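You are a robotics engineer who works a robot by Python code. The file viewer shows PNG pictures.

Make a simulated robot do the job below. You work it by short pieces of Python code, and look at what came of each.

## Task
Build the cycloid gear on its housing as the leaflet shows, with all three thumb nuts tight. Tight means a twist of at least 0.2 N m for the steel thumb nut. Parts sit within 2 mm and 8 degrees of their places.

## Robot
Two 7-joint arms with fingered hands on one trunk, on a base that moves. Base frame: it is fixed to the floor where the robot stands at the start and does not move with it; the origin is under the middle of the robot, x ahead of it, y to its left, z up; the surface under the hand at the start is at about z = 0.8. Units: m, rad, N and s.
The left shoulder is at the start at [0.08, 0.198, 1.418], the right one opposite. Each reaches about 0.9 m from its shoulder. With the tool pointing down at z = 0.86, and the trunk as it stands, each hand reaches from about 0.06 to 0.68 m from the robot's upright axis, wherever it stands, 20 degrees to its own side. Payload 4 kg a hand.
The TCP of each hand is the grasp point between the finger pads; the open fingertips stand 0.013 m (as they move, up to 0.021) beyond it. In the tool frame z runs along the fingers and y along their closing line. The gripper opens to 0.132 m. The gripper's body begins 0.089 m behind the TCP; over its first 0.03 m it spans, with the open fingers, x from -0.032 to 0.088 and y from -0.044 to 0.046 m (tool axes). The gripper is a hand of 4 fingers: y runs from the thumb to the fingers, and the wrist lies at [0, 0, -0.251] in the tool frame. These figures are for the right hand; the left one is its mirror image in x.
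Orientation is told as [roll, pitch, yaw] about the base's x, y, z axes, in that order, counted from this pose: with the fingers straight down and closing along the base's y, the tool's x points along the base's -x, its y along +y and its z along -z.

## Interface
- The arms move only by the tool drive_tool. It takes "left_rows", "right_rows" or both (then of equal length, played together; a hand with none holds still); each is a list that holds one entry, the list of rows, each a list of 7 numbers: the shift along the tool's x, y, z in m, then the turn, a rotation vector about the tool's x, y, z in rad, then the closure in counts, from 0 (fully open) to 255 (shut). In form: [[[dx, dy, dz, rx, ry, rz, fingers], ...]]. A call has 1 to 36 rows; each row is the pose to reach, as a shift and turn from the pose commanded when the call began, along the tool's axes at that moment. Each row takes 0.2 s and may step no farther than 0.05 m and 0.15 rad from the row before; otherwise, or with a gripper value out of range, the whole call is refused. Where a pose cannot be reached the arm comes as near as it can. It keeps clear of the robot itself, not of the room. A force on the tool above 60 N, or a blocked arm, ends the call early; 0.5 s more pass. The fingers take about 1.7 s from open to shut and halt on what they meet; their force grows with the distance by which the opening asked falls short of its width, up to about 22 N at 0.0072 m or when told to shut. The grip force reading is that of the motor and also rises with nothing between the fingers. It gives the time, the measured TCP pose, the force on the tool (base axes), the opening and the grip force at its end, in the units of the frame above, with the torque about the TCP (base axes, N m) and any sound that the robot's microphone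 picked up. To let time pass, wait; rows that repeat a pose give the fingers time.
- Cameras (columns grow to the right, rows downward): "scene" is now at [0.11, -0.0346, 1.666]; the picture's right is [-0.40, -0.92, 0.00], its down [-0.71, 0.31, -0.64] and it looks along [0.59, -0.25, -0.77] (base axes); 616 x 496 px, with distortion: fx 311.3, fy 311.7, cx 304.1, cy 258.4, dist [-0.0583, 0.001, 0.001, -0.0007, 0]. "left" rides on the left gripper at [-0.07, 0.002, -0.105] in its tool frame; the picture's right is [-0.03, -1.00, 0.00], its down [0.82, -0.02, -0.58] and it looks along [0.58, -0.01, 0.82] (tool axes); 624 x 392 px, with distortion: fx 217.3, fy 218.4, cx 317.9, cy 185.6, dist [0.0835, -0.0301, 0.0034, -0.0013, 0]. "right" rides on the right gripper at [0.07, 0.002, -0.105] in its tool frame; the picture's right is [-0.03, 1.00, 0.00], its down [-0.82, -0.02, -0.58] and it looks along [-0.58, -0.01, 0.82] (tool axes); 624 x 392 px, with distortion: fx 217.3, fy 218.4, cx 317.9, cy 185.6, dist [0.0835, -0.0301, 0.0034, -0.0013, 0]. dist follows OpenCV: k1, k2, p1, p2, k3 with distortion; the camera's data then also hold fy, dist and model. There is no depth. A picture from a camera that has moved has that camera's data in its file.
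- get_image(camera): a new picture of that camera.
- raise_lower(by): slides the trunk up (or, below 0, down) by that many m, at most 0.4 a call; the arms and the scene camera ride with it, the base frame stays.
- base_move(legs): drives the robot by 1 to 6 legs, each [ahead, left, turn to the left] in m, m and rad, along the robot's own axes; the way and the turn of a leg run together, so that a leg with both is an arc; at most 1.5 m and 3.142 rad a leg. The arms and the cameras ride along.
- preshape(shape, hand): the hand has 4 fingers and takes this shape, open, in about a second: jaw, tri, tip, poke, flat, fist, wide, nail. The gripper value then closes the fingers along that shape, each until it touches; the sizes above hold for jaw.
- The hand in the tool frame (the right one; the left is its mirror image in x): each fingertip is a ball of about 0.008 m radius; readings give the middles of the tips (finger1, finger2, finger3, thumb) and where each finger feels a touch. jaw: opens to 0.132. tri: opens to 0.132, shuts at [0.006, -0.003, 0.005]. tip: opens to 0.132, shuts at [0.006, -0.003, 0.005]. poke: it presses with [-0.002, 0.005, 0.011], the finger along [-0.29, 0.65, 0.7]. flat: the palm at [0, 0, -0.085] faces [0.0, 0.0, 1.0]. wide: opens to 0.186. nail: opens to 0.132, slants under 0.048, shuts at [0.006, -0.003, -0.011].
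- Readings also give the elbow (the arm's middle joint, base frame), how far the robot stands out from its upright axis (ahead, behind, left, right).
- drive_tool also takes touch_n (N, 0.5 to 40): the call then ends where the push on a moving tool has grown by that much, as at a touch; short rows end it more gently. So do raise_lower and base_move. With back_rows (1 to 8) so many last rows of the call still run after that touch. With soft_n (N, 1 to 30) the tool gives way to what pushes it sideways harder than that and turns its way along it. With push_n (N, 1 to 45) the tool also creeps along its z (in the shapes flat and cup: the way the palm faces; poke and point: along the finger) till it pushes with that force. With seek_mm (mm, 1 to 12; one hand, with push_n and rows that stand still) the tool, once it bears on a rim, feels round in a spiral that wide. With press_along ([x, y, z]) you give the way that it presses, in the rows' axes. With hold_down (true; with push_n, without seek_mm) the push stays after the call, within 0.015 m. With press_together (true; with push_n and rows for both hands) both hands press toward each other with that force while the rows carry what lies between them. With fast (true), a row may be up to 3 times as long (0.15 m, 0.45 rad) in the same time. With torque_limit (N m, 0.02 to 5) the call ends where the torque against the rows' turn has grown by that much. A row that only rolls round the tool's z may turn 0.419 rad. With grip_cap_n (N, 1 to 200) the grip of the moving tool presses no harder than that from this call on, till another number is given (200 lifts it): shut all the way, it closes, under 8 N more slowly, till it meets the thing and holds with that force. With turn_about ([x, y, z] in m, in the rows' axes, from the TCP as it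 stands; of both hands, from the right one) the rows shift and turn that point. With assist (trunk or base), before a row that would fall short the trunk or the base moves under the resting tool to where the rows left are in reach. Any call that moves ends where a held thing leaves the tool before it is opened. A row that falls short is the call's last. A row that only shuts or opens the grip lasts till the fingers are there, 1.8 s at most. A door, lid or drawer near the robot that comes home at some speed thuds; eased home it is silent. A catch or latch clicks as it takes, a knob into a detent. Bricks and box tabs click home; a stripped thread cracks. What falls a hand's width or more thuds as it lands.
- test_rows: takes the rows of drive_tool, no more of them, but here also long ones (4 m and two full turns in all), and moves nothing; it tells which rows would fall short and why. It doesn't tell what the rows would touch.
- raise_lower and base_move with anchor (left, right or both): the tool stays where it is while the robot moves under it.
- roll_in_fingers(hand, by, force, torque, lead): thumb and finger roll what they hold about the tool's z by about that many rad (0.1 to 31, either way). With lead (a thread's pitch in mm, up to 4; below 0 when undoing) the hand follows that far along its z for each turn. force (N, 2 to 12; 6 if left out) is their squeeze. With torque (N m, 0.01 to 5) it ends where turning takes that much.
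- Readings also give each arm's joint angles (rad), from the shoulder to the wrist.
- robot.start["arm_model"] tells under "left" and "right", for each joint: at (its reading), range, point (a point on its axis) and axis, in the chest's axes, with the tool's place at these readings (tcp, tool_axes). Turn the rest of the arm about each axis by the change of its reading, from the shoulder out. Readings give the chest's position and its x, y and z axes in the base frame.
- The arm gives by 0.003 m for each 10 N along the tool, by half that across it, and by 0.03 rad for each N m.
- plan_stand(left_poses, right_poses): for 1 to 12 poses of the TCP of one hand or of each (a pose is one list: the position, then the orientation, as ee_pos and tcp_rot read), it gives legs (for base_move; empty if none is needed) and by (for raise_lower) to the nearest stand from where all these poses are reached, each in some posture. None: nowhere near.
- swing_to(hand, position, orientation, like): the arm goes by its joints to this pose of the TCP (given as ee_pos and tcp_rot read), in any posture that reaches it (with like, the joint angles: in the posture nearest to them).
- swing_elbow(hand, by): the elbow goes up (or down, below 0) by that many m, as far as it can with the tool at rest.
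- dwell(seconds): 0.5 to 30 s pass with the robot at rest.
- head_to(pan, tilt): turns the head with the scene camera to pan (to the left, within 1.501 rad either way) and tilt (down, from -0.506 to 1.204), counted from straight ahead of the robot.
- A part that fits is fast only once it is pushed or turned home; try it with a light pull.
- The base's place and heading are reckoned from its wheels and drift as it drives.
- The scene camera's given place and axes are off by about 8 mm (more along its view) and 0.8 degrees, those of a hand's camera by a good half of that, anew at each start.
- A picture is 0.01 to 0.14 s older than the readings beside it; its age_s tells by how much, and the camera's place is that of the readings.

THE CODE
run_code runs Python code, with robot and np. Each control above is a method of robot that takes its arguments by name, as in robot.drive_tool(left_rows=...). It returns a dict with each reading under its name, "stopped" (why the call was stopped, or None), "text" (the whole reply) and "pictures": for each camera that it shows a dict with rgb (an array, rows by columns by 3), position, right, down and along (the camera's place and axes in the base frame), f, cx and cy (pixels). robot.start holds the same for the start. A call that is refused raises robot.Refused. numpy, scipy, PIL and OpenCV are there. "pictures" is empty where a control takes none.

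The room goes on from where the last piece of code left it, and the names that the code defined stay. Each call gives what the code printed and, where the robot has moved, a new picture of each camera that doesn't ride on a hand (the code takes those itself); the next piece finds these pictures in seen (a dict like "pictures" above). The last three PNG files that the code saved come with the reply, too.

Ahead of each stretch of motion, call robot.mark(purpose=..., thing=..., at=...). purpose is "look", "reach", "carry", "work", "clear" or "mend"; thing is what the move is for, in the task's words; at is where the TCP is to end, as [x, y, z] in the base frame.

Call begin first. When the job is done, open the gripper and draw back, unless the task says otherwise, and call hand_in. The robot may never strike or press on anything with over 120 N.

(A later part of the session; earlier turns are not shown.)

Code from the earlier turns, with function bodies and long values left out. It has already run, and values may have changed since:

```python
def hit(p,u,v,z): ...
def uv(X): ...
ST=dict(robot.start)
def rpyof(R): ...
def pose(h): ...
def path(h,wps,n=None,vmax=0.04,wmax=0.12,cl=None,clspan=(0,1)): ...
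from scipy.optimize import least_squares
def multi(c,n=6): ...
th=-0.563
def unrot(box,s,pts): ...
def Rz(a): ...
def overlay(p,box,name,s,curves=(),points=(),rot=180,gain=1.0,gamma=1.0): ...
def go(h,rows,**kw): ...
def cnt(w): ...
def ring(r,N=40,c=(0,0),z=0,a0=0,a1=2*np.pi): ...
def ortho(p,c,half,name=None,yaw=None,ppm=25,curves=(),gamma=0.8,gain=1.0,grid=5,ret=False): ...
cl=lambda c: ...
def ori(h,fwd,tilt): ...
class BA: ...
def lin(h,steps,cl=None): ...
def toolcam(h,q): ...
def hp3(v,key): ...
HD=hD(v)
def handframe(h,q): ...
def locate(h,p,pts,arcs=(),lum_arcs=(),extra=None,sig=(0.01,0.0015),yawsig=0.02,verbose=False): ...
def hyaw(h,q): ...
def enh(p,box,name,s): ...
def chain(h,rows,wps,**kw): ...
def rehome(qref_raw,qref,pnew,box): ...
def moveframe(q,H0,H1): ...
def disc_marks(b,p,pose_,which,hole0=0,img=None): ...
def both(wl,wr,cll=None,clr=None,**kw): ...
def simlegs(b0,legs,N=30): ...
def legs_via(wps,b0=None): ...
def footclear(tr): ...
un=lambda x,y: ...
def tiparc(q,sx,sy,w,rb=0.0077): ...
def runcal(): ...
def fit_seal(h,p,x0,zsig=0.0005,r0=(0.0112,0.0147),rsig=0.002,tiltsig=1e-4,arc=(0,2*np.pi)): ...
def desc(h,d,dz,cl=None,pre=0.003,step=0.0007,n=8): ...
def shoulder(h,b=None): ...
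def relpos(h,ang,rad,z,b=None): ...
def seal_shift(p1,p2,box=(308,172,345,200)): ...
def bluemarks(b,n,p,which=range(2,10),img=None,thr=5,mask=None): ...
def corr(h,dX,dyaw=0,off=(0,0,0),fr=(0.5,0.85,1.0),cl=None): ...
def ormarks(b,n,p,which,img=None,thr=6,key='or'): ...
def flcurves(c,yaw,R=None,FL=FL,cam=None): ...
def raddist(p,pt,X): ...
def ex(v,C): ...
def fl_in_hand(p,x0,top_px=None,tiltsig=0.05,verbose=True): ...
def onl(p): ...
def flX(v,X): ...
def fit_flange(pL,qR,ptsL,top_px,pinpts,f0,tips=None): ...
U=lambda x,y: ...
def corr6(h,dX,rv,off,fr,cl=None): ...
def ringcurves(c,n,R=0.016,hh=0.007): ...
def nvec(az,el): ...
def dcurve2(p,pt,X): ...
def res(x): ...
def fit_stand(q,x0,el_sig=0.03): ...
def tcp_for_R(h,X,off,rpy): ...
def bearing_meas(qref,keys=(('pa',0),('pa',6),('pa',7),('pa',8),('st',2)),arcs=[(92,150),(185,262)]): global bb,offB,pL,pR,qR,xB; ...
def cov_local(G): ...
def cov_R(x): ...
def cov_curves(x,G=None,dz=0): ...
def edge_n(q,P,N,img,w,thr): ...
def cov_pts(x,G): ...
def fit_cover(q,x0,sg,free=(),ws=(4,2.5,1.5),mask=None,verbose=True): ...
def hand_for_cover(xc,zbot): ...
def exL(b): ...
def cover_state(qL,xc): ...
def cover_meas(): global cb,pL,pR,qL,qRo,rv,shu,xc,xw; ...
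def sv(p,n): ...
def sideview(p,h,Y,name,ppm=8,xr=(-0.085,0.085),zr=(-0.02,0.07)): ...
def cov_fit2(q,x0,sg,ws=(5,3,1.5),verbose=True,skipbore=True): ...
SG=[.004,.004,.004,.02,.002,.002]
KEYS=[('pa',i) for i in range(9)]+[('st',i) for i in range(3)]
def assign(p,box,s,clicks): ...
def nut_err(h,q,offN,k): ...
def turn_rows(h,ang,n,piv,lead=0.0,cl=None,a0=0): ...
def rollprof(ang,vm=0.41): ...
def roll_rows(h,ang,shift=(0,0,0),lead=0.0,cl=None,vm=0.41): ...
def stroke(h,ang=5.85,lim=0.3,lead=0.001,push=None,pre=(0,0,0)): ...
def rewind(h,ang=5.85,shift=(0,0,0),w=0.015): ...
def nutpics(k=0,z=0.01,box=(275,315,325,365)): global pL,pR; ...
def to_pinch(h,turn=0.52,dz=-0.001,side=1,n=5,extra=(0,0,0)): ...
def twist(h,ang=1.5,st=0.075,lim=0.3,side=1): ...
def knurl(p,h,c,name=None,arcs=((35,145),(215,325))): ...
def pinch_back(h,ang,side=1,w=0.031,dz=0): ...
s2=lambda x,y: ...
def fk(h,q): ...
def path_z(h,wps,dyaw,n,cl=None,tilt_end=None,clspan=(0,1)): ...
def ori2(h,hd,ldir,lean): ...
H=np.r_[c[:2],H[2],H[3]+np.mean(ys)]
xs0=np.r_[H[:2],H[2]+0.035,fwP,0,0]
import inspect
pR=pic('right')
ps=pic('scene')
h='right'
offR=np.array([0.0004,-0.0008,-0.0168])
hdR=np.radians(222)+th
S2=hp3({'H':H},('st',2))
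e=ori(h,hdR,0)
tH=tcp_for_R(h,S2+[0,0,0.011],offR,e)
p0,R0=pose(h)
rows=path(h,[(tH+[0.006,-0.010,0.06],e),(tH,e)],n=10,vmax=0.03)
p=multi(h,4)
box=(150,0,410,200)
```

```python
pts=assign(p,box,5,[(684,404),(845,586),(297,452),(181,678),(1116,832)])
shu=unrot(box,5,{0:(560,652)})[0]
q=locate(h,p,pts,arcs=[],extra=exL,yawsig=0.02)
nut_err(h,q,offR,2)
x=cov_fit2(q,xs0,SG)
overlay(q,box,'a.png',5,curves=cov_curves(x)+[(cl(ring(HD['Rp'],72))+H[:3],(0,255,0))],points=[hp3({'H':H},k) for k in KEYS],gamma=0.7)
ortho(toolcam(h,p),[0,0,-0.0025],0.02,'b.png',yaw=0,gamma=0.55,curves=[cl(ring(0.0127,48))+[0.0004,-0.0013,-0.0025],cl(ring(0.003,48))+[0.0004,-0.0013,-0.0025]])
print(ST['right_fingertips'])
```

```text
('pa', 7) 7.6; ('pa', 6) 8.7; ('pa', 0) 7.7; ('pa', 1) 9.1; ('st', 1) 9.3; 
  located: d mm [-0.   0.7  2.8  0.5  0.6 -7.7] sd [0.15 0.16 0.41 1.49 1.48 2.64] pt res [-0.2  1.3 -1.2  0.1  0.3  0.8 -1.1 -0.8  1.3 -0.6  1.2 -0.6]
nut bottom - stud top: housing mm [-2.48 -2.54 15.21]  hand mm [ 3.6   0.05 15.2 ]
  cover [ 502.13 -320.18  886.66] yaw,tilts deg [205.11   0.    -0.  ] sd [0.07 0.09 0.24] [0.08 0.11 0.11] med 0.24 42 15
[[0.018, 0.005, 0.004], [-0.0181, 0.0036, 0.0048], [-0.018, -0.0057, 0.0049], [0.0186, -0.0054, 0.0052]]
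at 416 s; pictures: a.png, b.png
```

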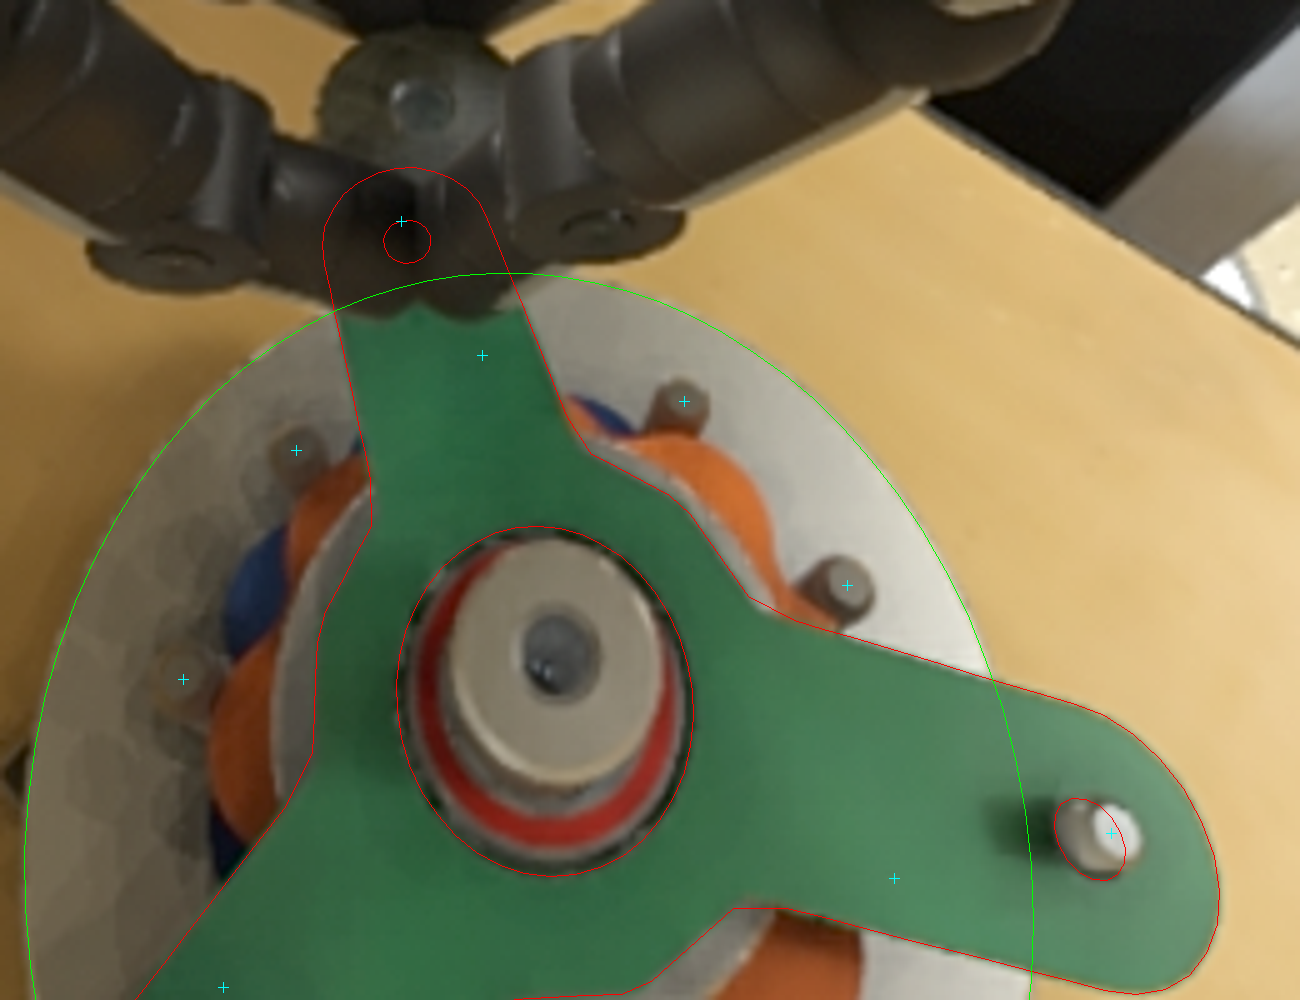

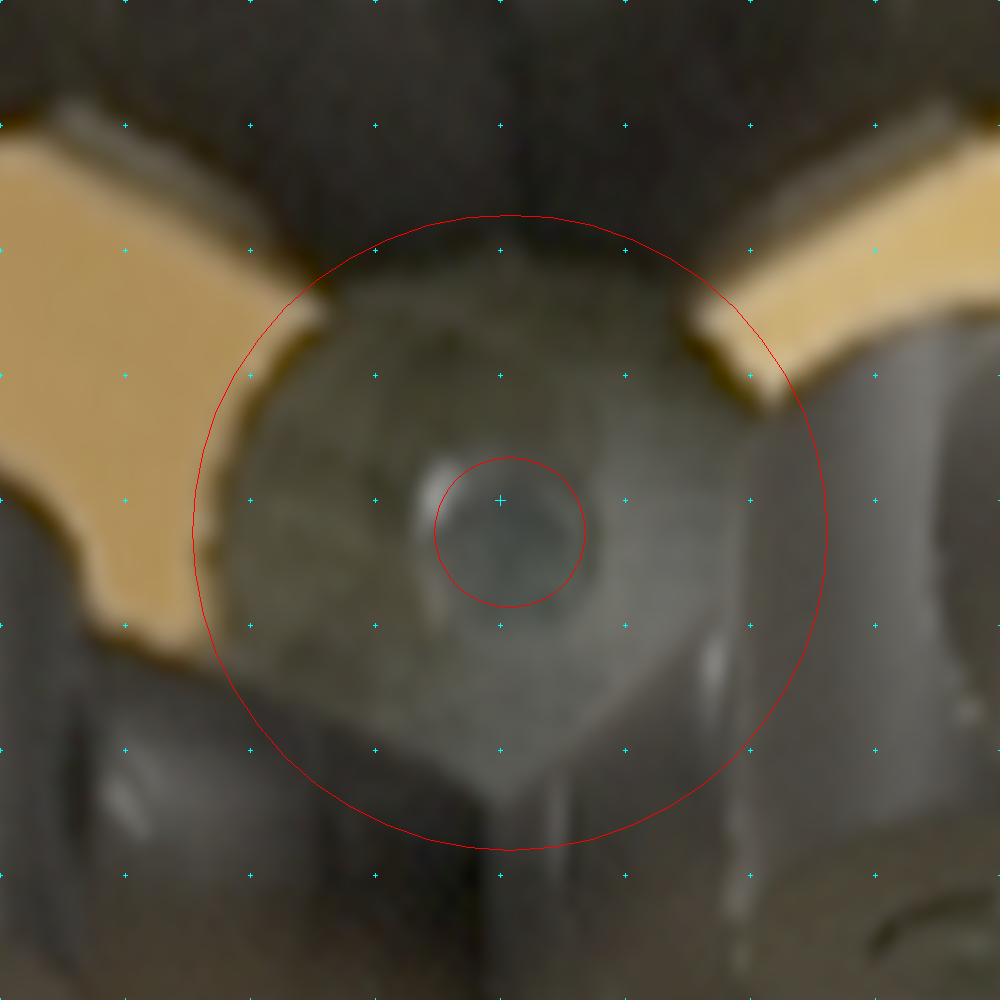

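```python
print(q['t'],rpyof(q['R']),(q['t']-pose(h)[0])*1000)
def cov_err(h,q,x,off,k):
    hs=[np.mean(c[:-1],0) for c in cov_curves(x)[2:]];S=hp3({'H':H},('st',k));c=min(hs,key=lambda c:np.linalg.norm(c-S))+[0,0,0.007]
    e=q['t']+handframe(h,q)@off-c;print('by the cover: housing mm',(Rz(H[3]).T@e*1000).round(2),' hand mm',(handframe(h,q).T@e*1000).round(2));return Rz(H[3]).T@e
e1=nut_err(h,q,offR,2);e2=cov_err(h,q,x,offR,2)
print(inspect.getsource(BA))
```

```text
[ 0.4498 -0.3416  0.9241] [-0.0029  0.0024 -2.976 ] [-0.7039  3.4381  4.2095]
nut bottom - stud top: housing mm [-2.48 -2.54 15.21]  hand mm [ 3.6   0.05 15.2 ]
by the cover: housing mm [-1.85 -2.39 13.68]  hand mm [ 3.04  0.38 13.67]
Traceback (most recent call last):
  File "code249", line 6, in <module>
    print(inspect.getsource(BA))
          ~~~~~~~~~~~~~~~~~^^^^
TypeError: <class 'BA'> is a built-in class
at 416 s; pictures: none, as the robot has not moved
```

```python
d=np.array([0.00115,-0.0027,-0.0100])
rows=lin(h,[d*[0.5,0.5,0.35],d*[0.9,0.9,0.7],d*[1,1,0.92],d])
r=go(h,rows)
p=multi(h,4);overlay(p,box,'a.png',5,gamma=0.7)
```

```text
t 417.7 stopped: None base [0.1336, -0.0538, -0.564]
  right [0.4527, -0.3446, 0.9104] [-0.002, 0.004, -2.969] F [0.3, 0.0, 0.1] T [-0.01, -0.05, -0.04] w 0.0 g 11.6 q [-0.34, -0.494, 1.22, 0.913, 2.482, 2.0, -2.634]
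  | right joints allow a turn about the tool's z of: [5.76, -0.349]
  | stops so far: 1
  cmd [ 0.4516 -0.3478  0.9099] [ 0.      0.     -2.9716] reading-cmd mm [1.1 3.2 0.5]
at 418 s; pictures: scene, a.png
```

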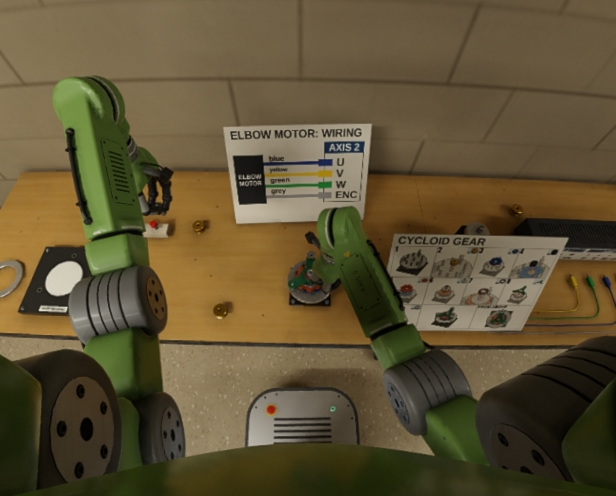

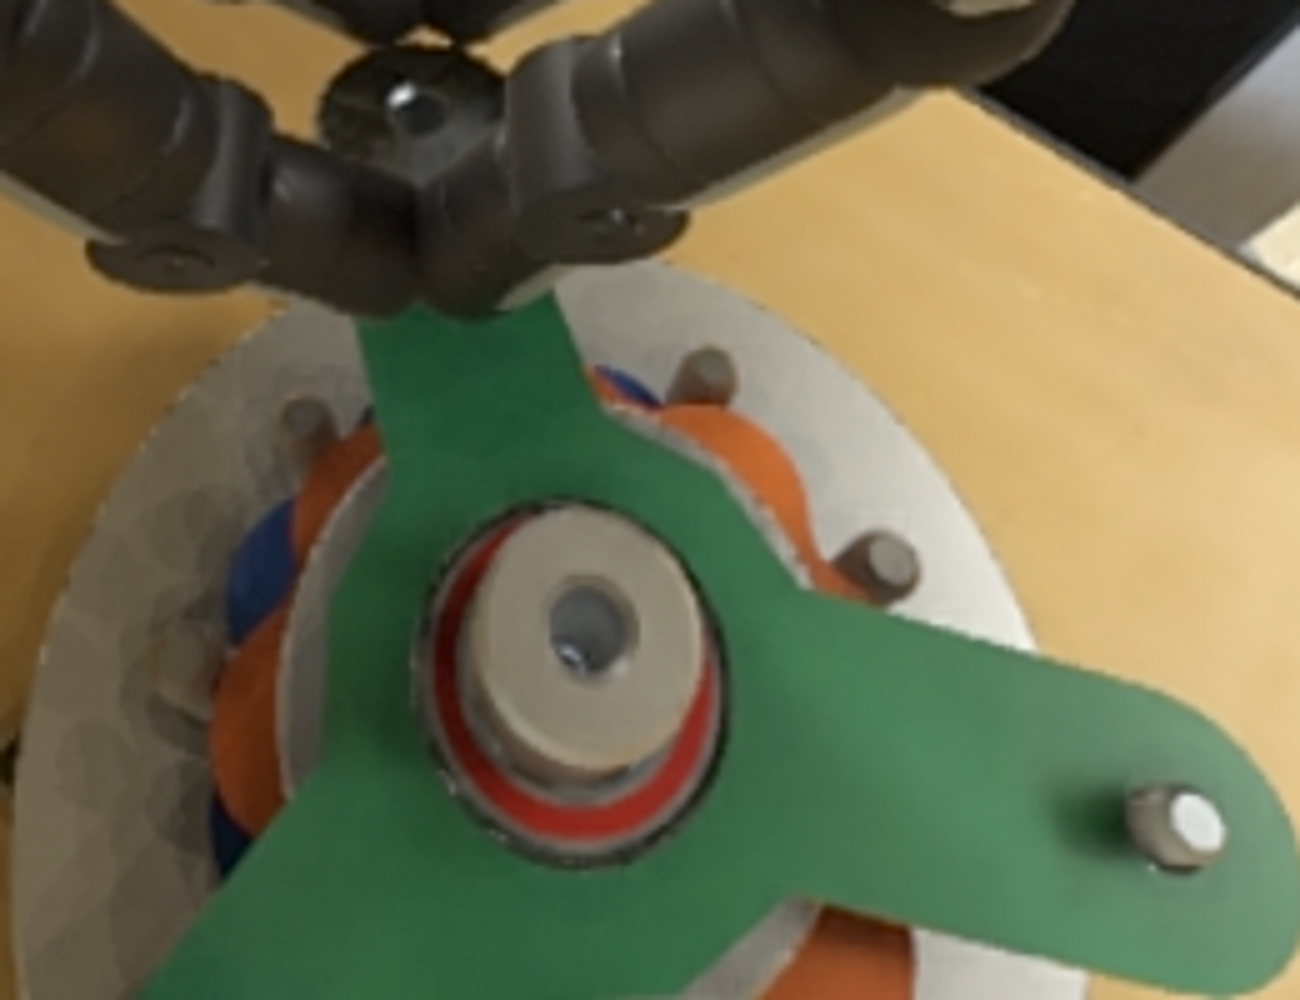

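```python
print(r['text'])
pts=assign(p,box,5,[(712,371),(893,562),(303,420),(177,668),(1197,825)])
shu=unrot(box,5,{0:(594,624)})[0]
q=locate(h,p,pts,arcs=[],extra=exL,yawsig=0.02)
print(q['t'],rpyof(q['R']),(q['t']-pose(h)[0])*1000)
x=cov_fit2(q,xs0,SG)
e1=nut_err(h,q,offR,2);e2=cov_err(h,q,x,offR,2)
pT=p
bn=(285,140,365,210)
overlay(p,bn,'a.png',14,gamma=0.55)
overlay(pR,bn,'b.png',14,gamma=0.55)
ortho(toolcam(h,p),[0,0,-0.0025],0.02,'c.png',yaw=0,gamma=0.55,curves=[cl(ring(0.0127,48))+[0.0004,-0.0013,-0.0025],cl(ring(0.003,48))+[0.0004,-0.0013,-0.0025]])
```

```text
time: 417.7
left_ee_pos: [0.741, -0.0674, 1.115]
left_tcp_rot: [0.004, 0.0, -2.486]
left_force: [0.4, -0.4, -0.3]
left_ft_torque: [0.01, -0.06, 0.01]
left_width: 0.0
left_grip_force: 21.9
left_shape: tip
left_fingertips: [[-0.0184, 0.0043, 0.0039], [0.018, 0.0051, 0.003], [0.0177, -0.004, 0.0042], [-0.018, -0.0051, 0.0039]]
left_joint angles: [0.26, -0.044, 1.421, 0.654, 1.96, 2.738, 1.351]
left_elbow: [0.4609, 0.0222, 1.2669]
right_ee_pos: [0.4527, -0.3446, 0.9104]
right_tcp_rot: [-0.002, 0.004, -2.969]
right_force: [0.3, 0.0, 0.1]
right_ft_torque: [-0.01, -0.05, -0.04]
right_width: 0.0
right_grip_force: 11.6
right_shape: tip
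right_fingertips: [[0.0178, 0.0052, 0.005], [-0.0185, 0.0053, 0.0054], [-0.0178, -0.0053, 0.0054], [0.0186, -0.0054, 0.0052]]
right_joint angles: [-0.34, -0.494, 1.22, 0.913, 2.482, 2.0, -2.634]
right_elbow: [0.1481, -0.2744, 1.1774]
right joints allow a turn about the tool's z of: [5.76, -0.349]
trunk travel left (down, up): [-0.838, 0.002]
robot x, y, heading: [0.1336, -0.0538, -0.564]
stands out: [0.578, 0.275, 0.364, 0.294]
chest position: [0.1347, -0.0542, 1.4286]
chest axes: [[0.8432, -0.5375, -0.0019], [0.5375, 0.8432, -0.0006], [0.0019, -0.0006, 1.0]]
head pan, tilt: [-0.002, 1.098]
stops so far: 1
('pa', 7) 7.8; ('pa', 6) 8.2; ('pa', 0) 7.4; ('pa', 1) 9.2; ('st', 1) 10.1; 
  located: d mm [  0.3   0.5   1.9   0.6   0.6 -12.8] sd [0.14 0.15 0.35 1.48 1.48 2.48] pt res [-0.8  1.3 -0.1  0.   1.4 -1.1 -1.6  1.  -0.3 -0.2  1.3 -1. ]
[ 0.45   -0.3432  0.9121] [-0.0014  0.0043 -2.9817] [-1.6519  4.5502  2.2246]
  cover [ 501.73 -320.21  885.59] yaw,tilts deg [204.77   0.01  -0.01] sd [0.09 0.11 0.23] [0.1  0.11 0.11] med 0.24 33 13
nut bottom - stud top: housing mm [-1.3  -1.42  3.23]  hand mm [1.93 0.11 3.23]
by the cover: housing mm [-0.76 -0.68  2.77]  hand mm [ 1.02 -0.05  2.77]
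at 418 s; pictures: a.png, b.png, c.png
```

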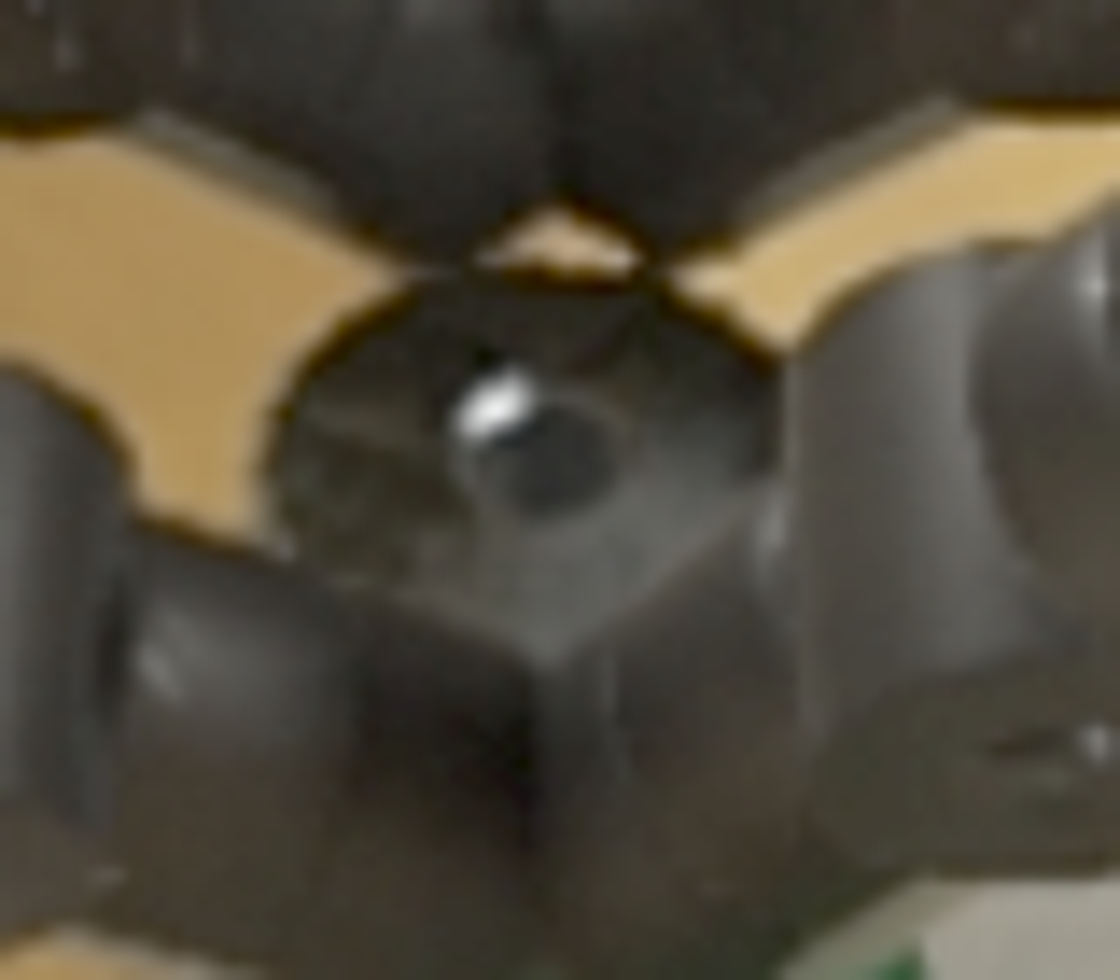

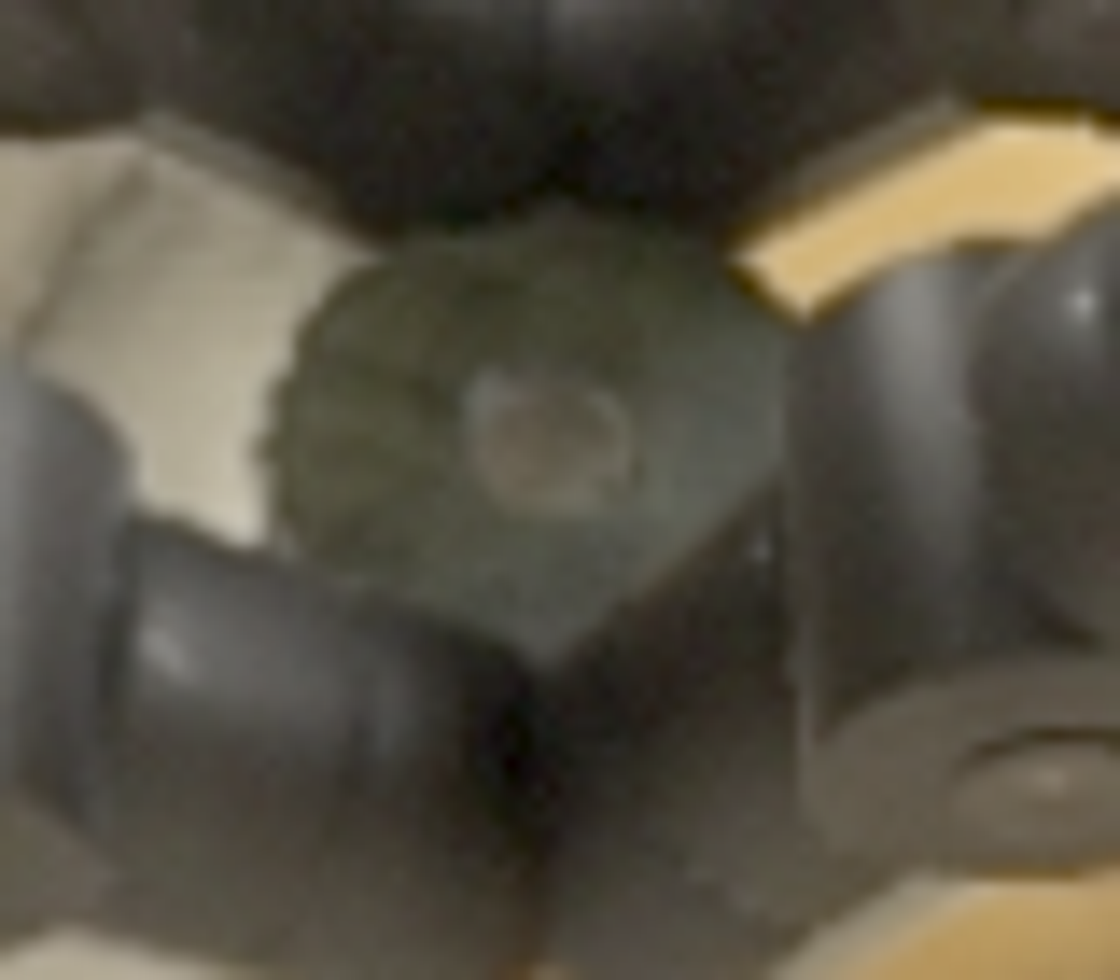

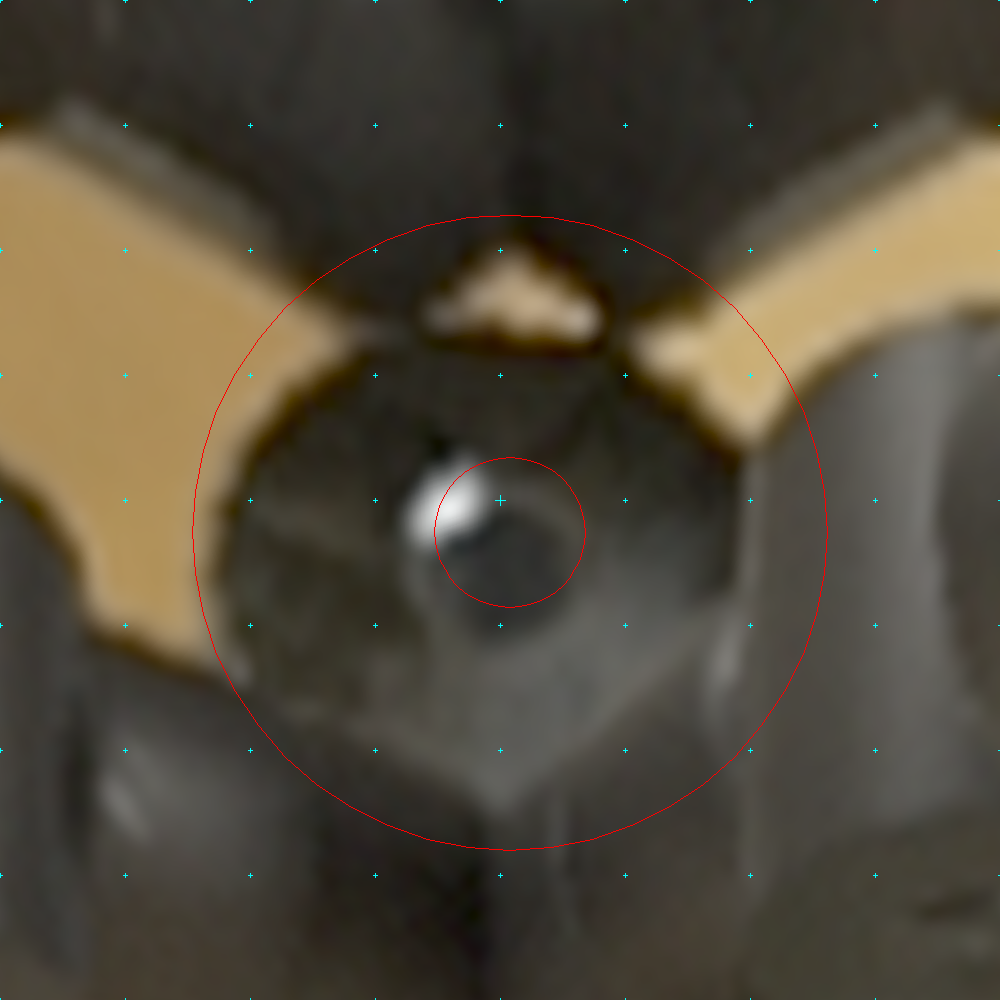

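```python
p=multi(h,10);pT=p
tc=toolcam(h,p);print(tc['position'])
ortho(tc,[0,0,-0.0065],0.02,'a.png',yaw=0,gamma=0.8,gain=2.0)
Sh=handframe(h,q).T@(hp3({'H':H},('st',2))-q['t']);print('stud in hand',Sh*1000)
```

```text
[ 0.002  -0.0709  0.1009]
stud in hand [ -1.526   -0.911  -20.0266]
at 418 s; pictures: a.png
```

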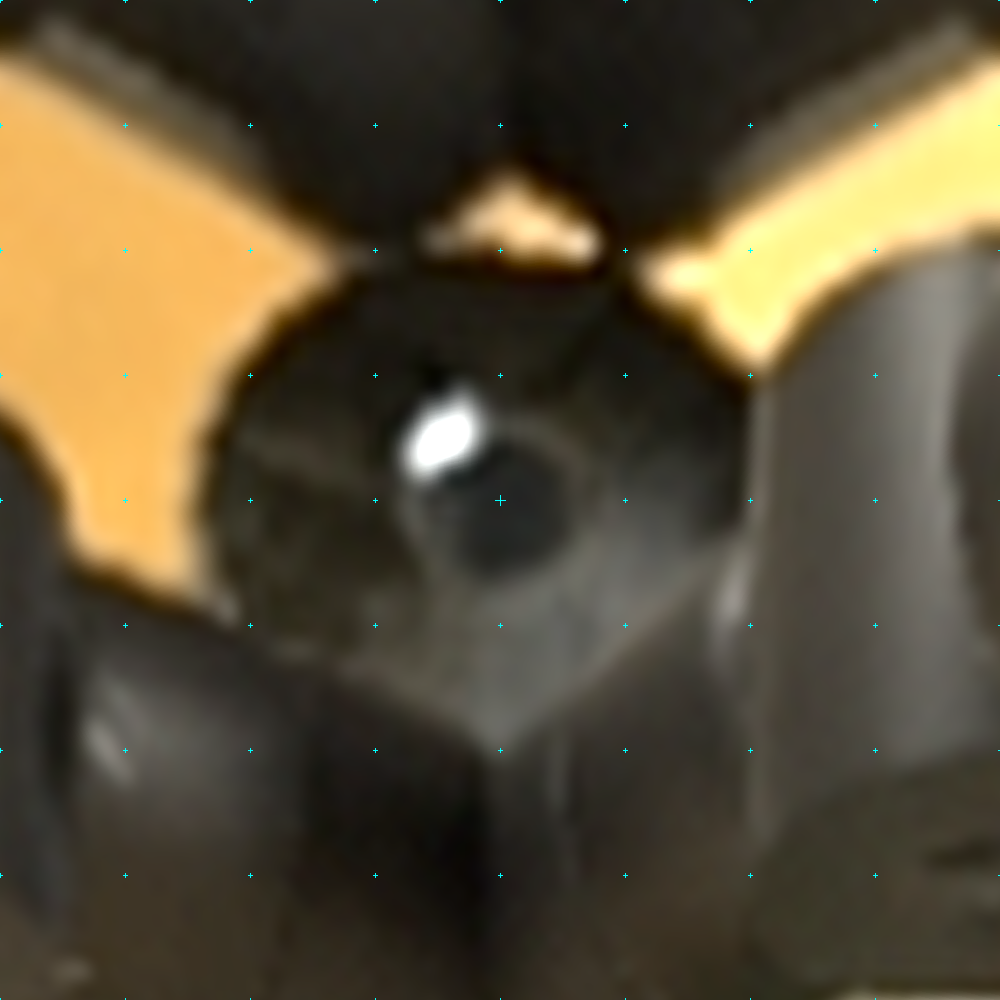

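```python
def nutfit(tc,zp,rim,hole,R=12.5,zpri=(-6.5,2.0),ppm=25,half=20,c0=(0,0)):
    o=tc['position']*1000
    f=lambda P:np.c_[(np.array(P,float)[:,0]/ppm-half)+c0[0],half-np.array(P,float)[:,1]/ppm+c0[1],np.full(len(P),zp)]
    Pr=f(rim);Ph=f([hole])
    def res(x):
        n=np.array([x[3],x[4],1]);n/=np.linalg.norm(n);c=x[:3]
        I=lambda P:o+(P-o)*(((c-o)@n)/((P-o)@n))[:,None]
        return np.r_[(np.linalg.norm(I(Pr)-c,axis=1)-R)/0.25,(I(Ph)[0]-c)[:2]/0.3,(x[2]-zpri[0])/zpri[1]]
    s=least_squares(res,[0,0,zp,0,0]);x=s.x;sd=np.sqrt(np.diag(np.linalg.inv(s.jac.T@s.jac)))
    n=np.array([x[3],x[4],1]);n/=np.linalg.norm(n)
    print('top',x[:3].round(2),'tilt deg',np.degrees(np.arctan(x[3:])).round(1),'sd',sd.round(2),'bottom',(x[:3]-13.7*n).round(2),'res',s.fun.round(1));return x
rim=[(195,520),(200,460),(225,390),(280,320),(335,275),(440,255),(520,255),(580,265),(660,300),(700,325),(755,375)]
for z in (-4.5,-6.5,-8.5): nutfit(tc,-6.5,rim,(496,497),zpri=(z,0.1))
nutfit(tc,-6.5,rim,(496,497))
ortho(toolcam(h,pR),[0,0,-0.0025],0.02,'a.png',yaw=0,gamma=0.8,gain=2.0)
```

```text
top [ 0.54 -1.46 -4.51] tilt deg [ 6.  14.4] sd [0.15 0.24 0.1  0.02 0.02] bottom [ -0.86  -4.85 -17.71] res [-0.  -1.1 -1.5 -0.9  1.1 -0.1  0.1  0.5 -0.2 -0.3 -0.6 -2.2  0.9 -0.1]
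top [ 0.31 -0.05 -6.51] tilt deg [ 5.  13.7] sd [0.15 0.24 0.1  0.02 0.02] bottom [ -0.86  -3.29 -19.77] res [ 0.1 -0.9 -1.2 -0.6  1.2 -0.2 -0.1  0.2 -0.3 -0.3 -0.1 -1.6  0.6 -0.1]
top [ 0.09  1.36 -8.5 ] tilt deg [ 4.1 13.1] sd [0.15 0.24 0.1  0.02 0.02] bottom [ -0.85  -1.73 -21.82] res [ 0.3 -0.6 -0.9 -0.4  1.4 -0.3 -0.3  0.  -0.4 -0.1  0.4 -1.   0.3 -0. ]
top [ 0.12  1.15 -8.21] tilt deg [ 4.2 13.2] sd [0.21 1.   1.37 0.02 0.03] bottom [ -0.85  -1.96 -21.51] res [ 0.2 -0.7 -0.9 -0.4  1.4 -0.2 -0.2  0.1 -0.4 -0.1  0.3 -1.1  0.3 -0.9]
at 418 s; pictures: a.png
```

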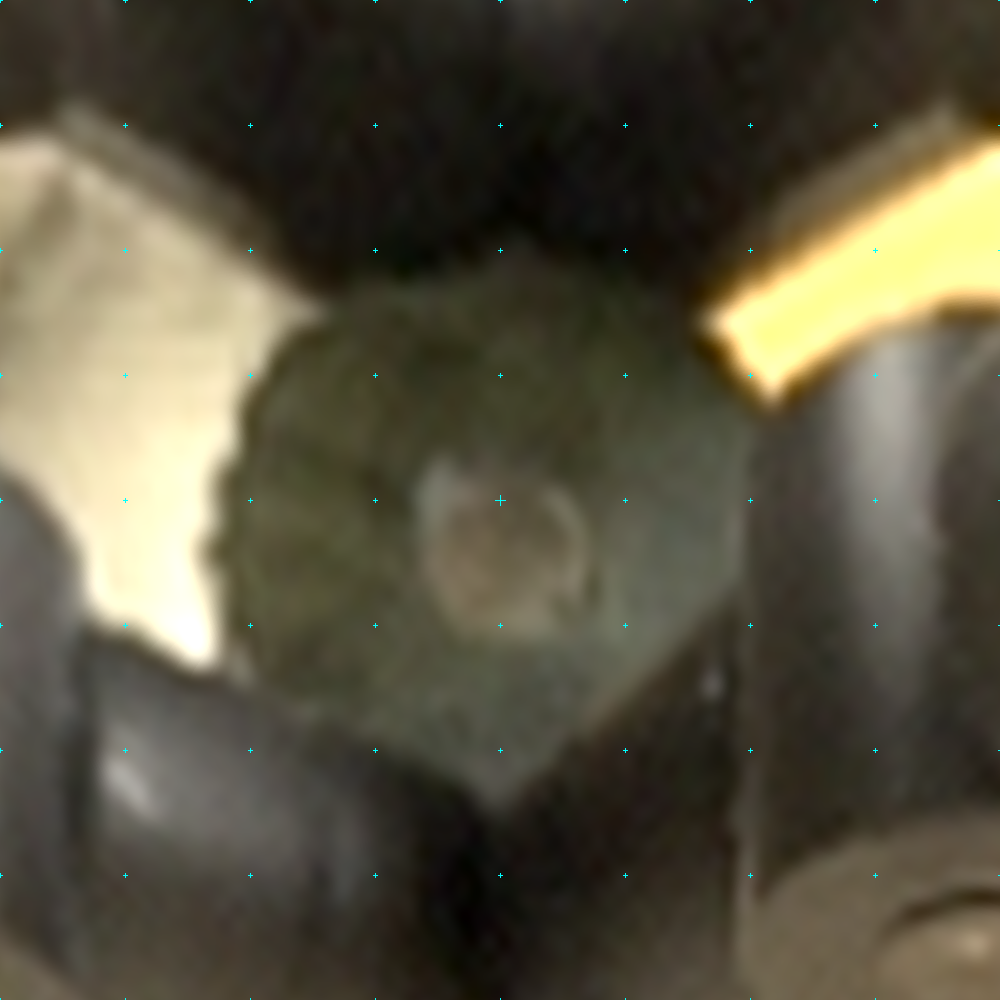

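```python
robot.mark(purpose='mend',thing='steel thumb nut',at=[float(v) for v in pose(h)[0]])
r=go(h,lin(h,[(0,0,0)]*2,cl=cnt(0.010)))
print(ST['right_fingertips'])
p=multi(h,8);tc=toolcam(h,p)
ortho(tc,[0,0,-0.008],0.02,'a.png',yaw=0,gamma=0.8,gain=2.0)
overlay(p,box,'b.png',5,gamma=0.7)
```

```text
t 418.6 stopped: None base [0.1336, -0.0538, -0.564]
  right [0.4528, -0.3447, 0.9104] [-0.002, 0.004, -2.969] F [0.0, 0.2, -0.8] T [-0.01, 0.03, -0.01] w 0.0098 g 0.0 q [-0.34, -0.494, 1.22, 0.911, 2.482, 2.0, -2.634]
  | right joints allow a turn about the tool's z of: [5.76, -0.349]
  | stops so far: 1
  cmd [ 0.4516 -0.3478  0.9099] [ 0.      0.     -2.9716] reading-cmd mm [1.2 3.1 0.5]
[[0.0175, 0.0134, 0.005], [-0.0183, 0.0124, 0.0046], [-0.0183, -0.0136, 0.0049], [0.0191, -0.0121, 0.0051]]
at 419 s; pictures: scene, a.png, b.png
```

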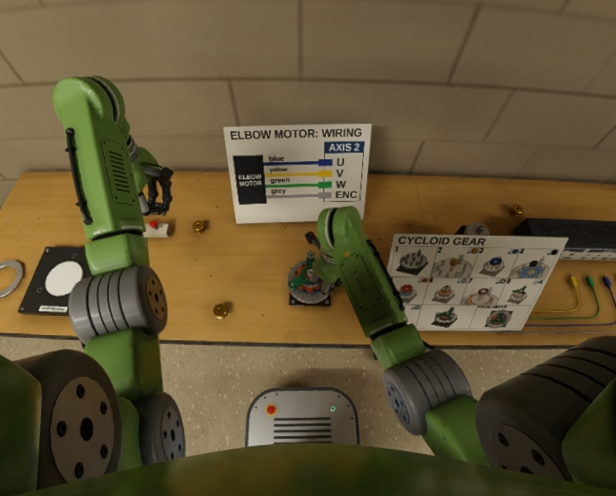

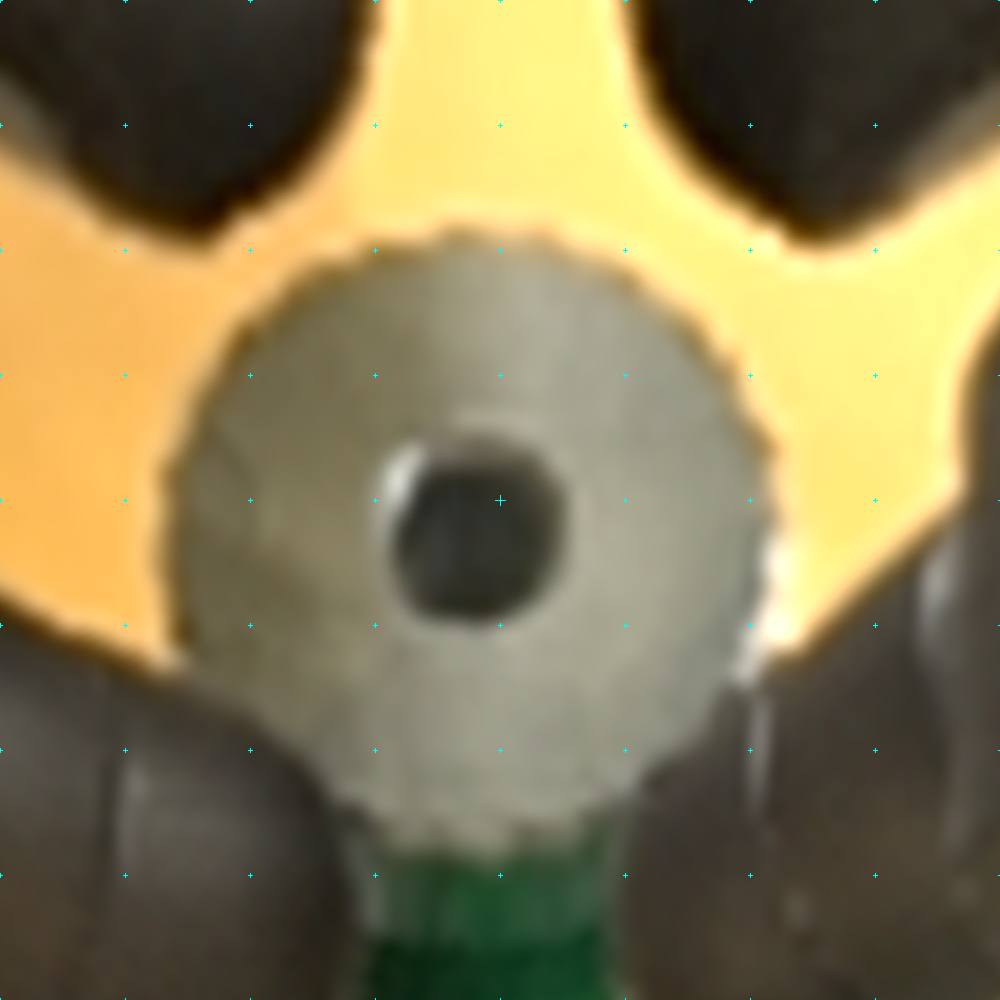

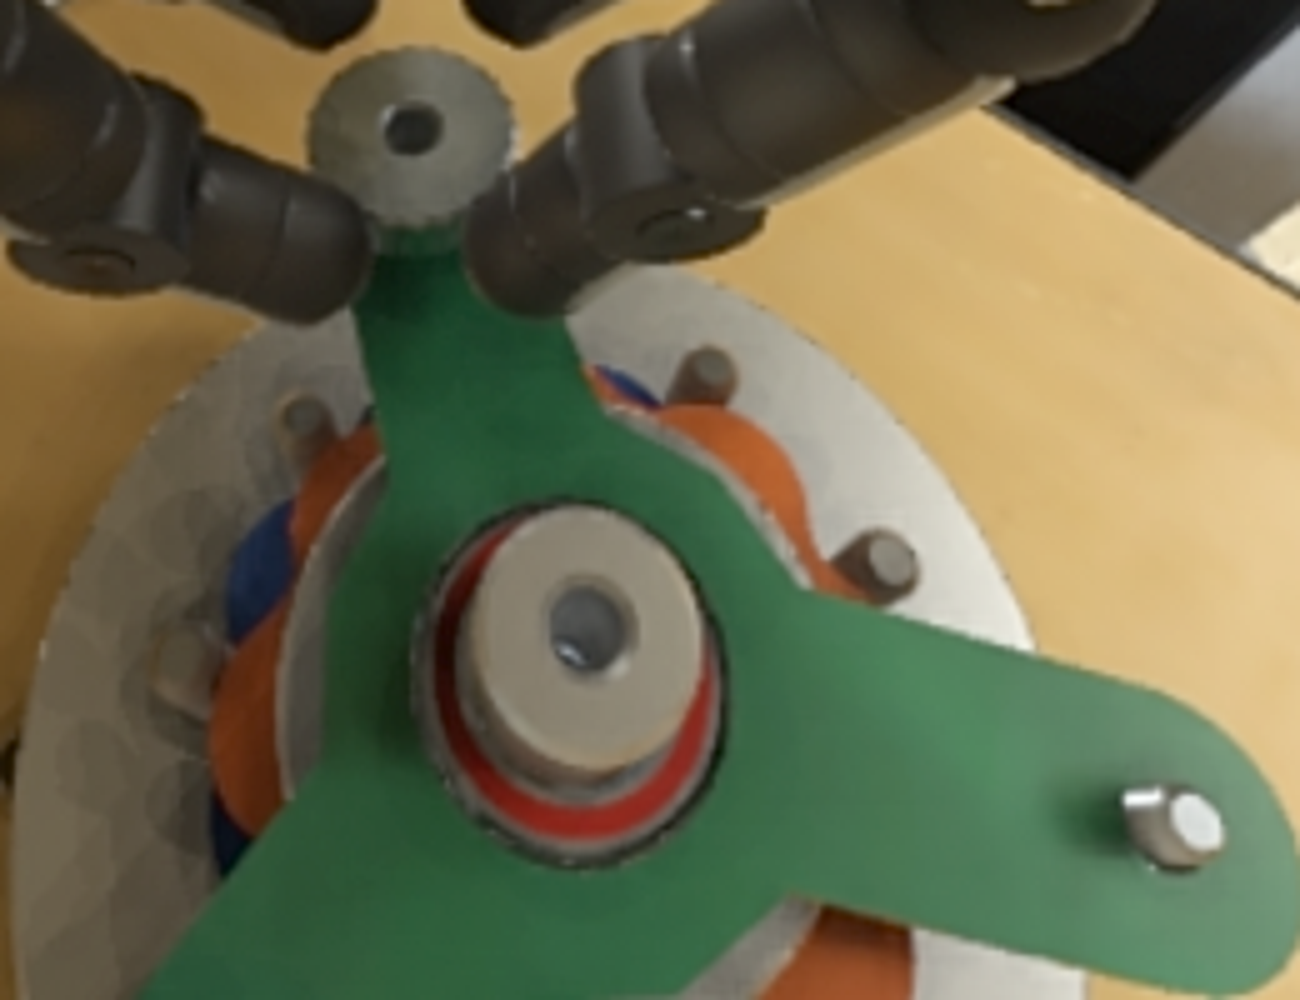

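```python
d=np.array([0.0003,-0.0005,-0.0075])
robot.mark(purpose='reach',thing='steel thumb nut',at=[float(v) for v in pose(h)[0]+d])
r=go(h,lin(h,[d*0.25,d*0.65,d*0.92,d],cl=cnt(0.015)))
def nutview(h,zp,name='a.png',c=(0,0),gain=1.6):
    p=multi(h,5);tc=toolcam(h,p)
    ortho(tc,[c[0],c[1],zp],0.02,name,yaw=0,gamma=0.8,gain=gain);return p
p=nutview(h,-0.001);print(ST['right_fingertips'])
```

```text
t 419.8 stopped: None base [0.1336, -0.0538, -0.564]
  right [0.4531, -0.3458, 0.9037] [-0.002, 0.004, -2.969] F [-0.2, -0.7, 0.7] T [0.0, 0.02, 0.01] w 0.0156 g 0.1 q [-0.339, -0.482, 1.199, 0.906, 2.494, 1.979, -2.623]
  | right joints allow a turn about the tool's z of: [5.76, -0.349]
  | stops so far: 1
  cmd [ 0.4519 -0.3483  0.9024] [ 0.      0.     -2.9716] reading-cmd mm [1.2 2.5 1.3]
[[0.018, 0.0151, 0.0055], [-0.0188, 0.0152, 0.0052], [-0.0184, -0.0161, 0.0049], [0.0196, -0.0153, 0.0057]]
at 420 s; pictures: scene, a.png
```

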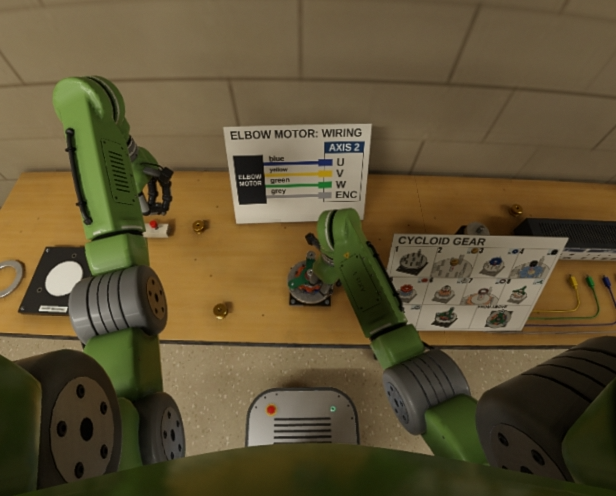

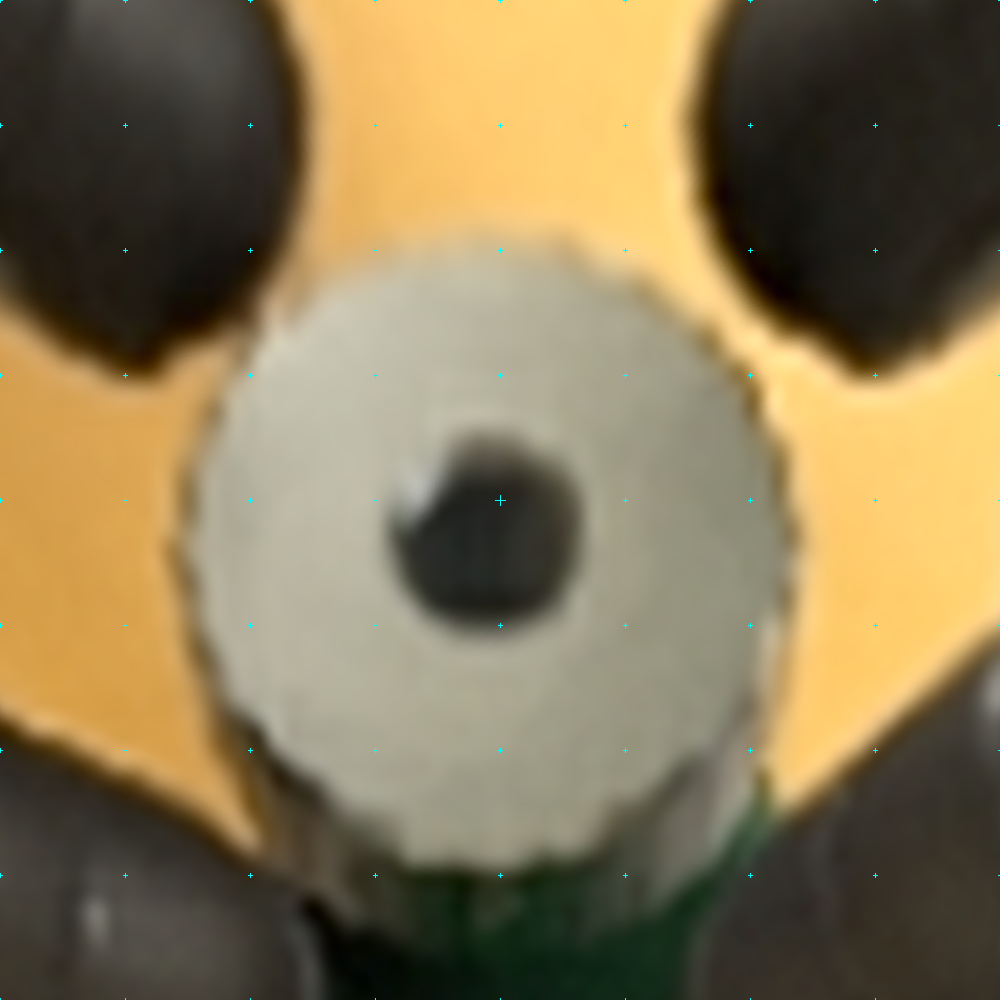

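```python
robot.mark(purpose='work',thing='steel thumb nut',at=[float(v) for v in pose(h)[0]])
r=go(h,lin(h,[(0,-0.0002,-0.0005)]*2,cl=255));print(ST['right_fingertips'])
if r['stopped'] is None and np.linalg.norm(r['right_force'])<8:
    r=go(h,roll_rows(h,5.65,cl=255),push_n=2.5,torque_limit=0.15);print(ST['right_fingertips'])
p=nutview(h,-0.001);sv(p,'b.png')
```

```text
t 421.5 stopped: None base [0.1336, -0.0538, -0.564]
  right [0.454, -0.3458, 0.9034] [-0.002, 0.004, -2.969] F [1.0, -0.6, 0.0] T [-0.03, 0.01, -0.02] w 0.0 g 17.6 q [-0.339, -0.48, 1.196, 0.904, 2.494, 1.976, -2.62]
  | right joints allow a turn about the tool's z of: [5.76, -0.349]
  | stops so far: 1
  cmd [ 0.4519 -0.3485  0.9019] [ 0.      0.     -2.9716] reading-cmd mm [2.1 2.7 1.5]
[[0.0185, 0.0057, 0.0049], [-0.0179, 0.0052, 0.0061], [-0.0182, -0.0042, 0.005], [0.0191, -0.005, 0.0048]]
t 425.0 stopped: None base [0.1336, -0.0538, -0.564]
  right [0.4529, -0.3464, 0.901] [0.005, -0.001, -2.344] F [2.3, -0.3, 0.9] T [0.0, -0.02, 0.02] w 0.0 g 22.0 q [-0.34, -0.154, 0.473, 1.496, 2.314, 2.276, 2.862]
  | right joints allow a turn about the tool's z of: [0.175, -6.109]
  | stops so far: 1
[[0.0179, 0.0029, 0.0053], [-0.0178, 0.0042, 0.0049], [-0.0171, -0.0017, 0.0041], [0.0191, -0.0033, 0.0041]]
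at 425 s; pictures: scene, a.png, b.png
```

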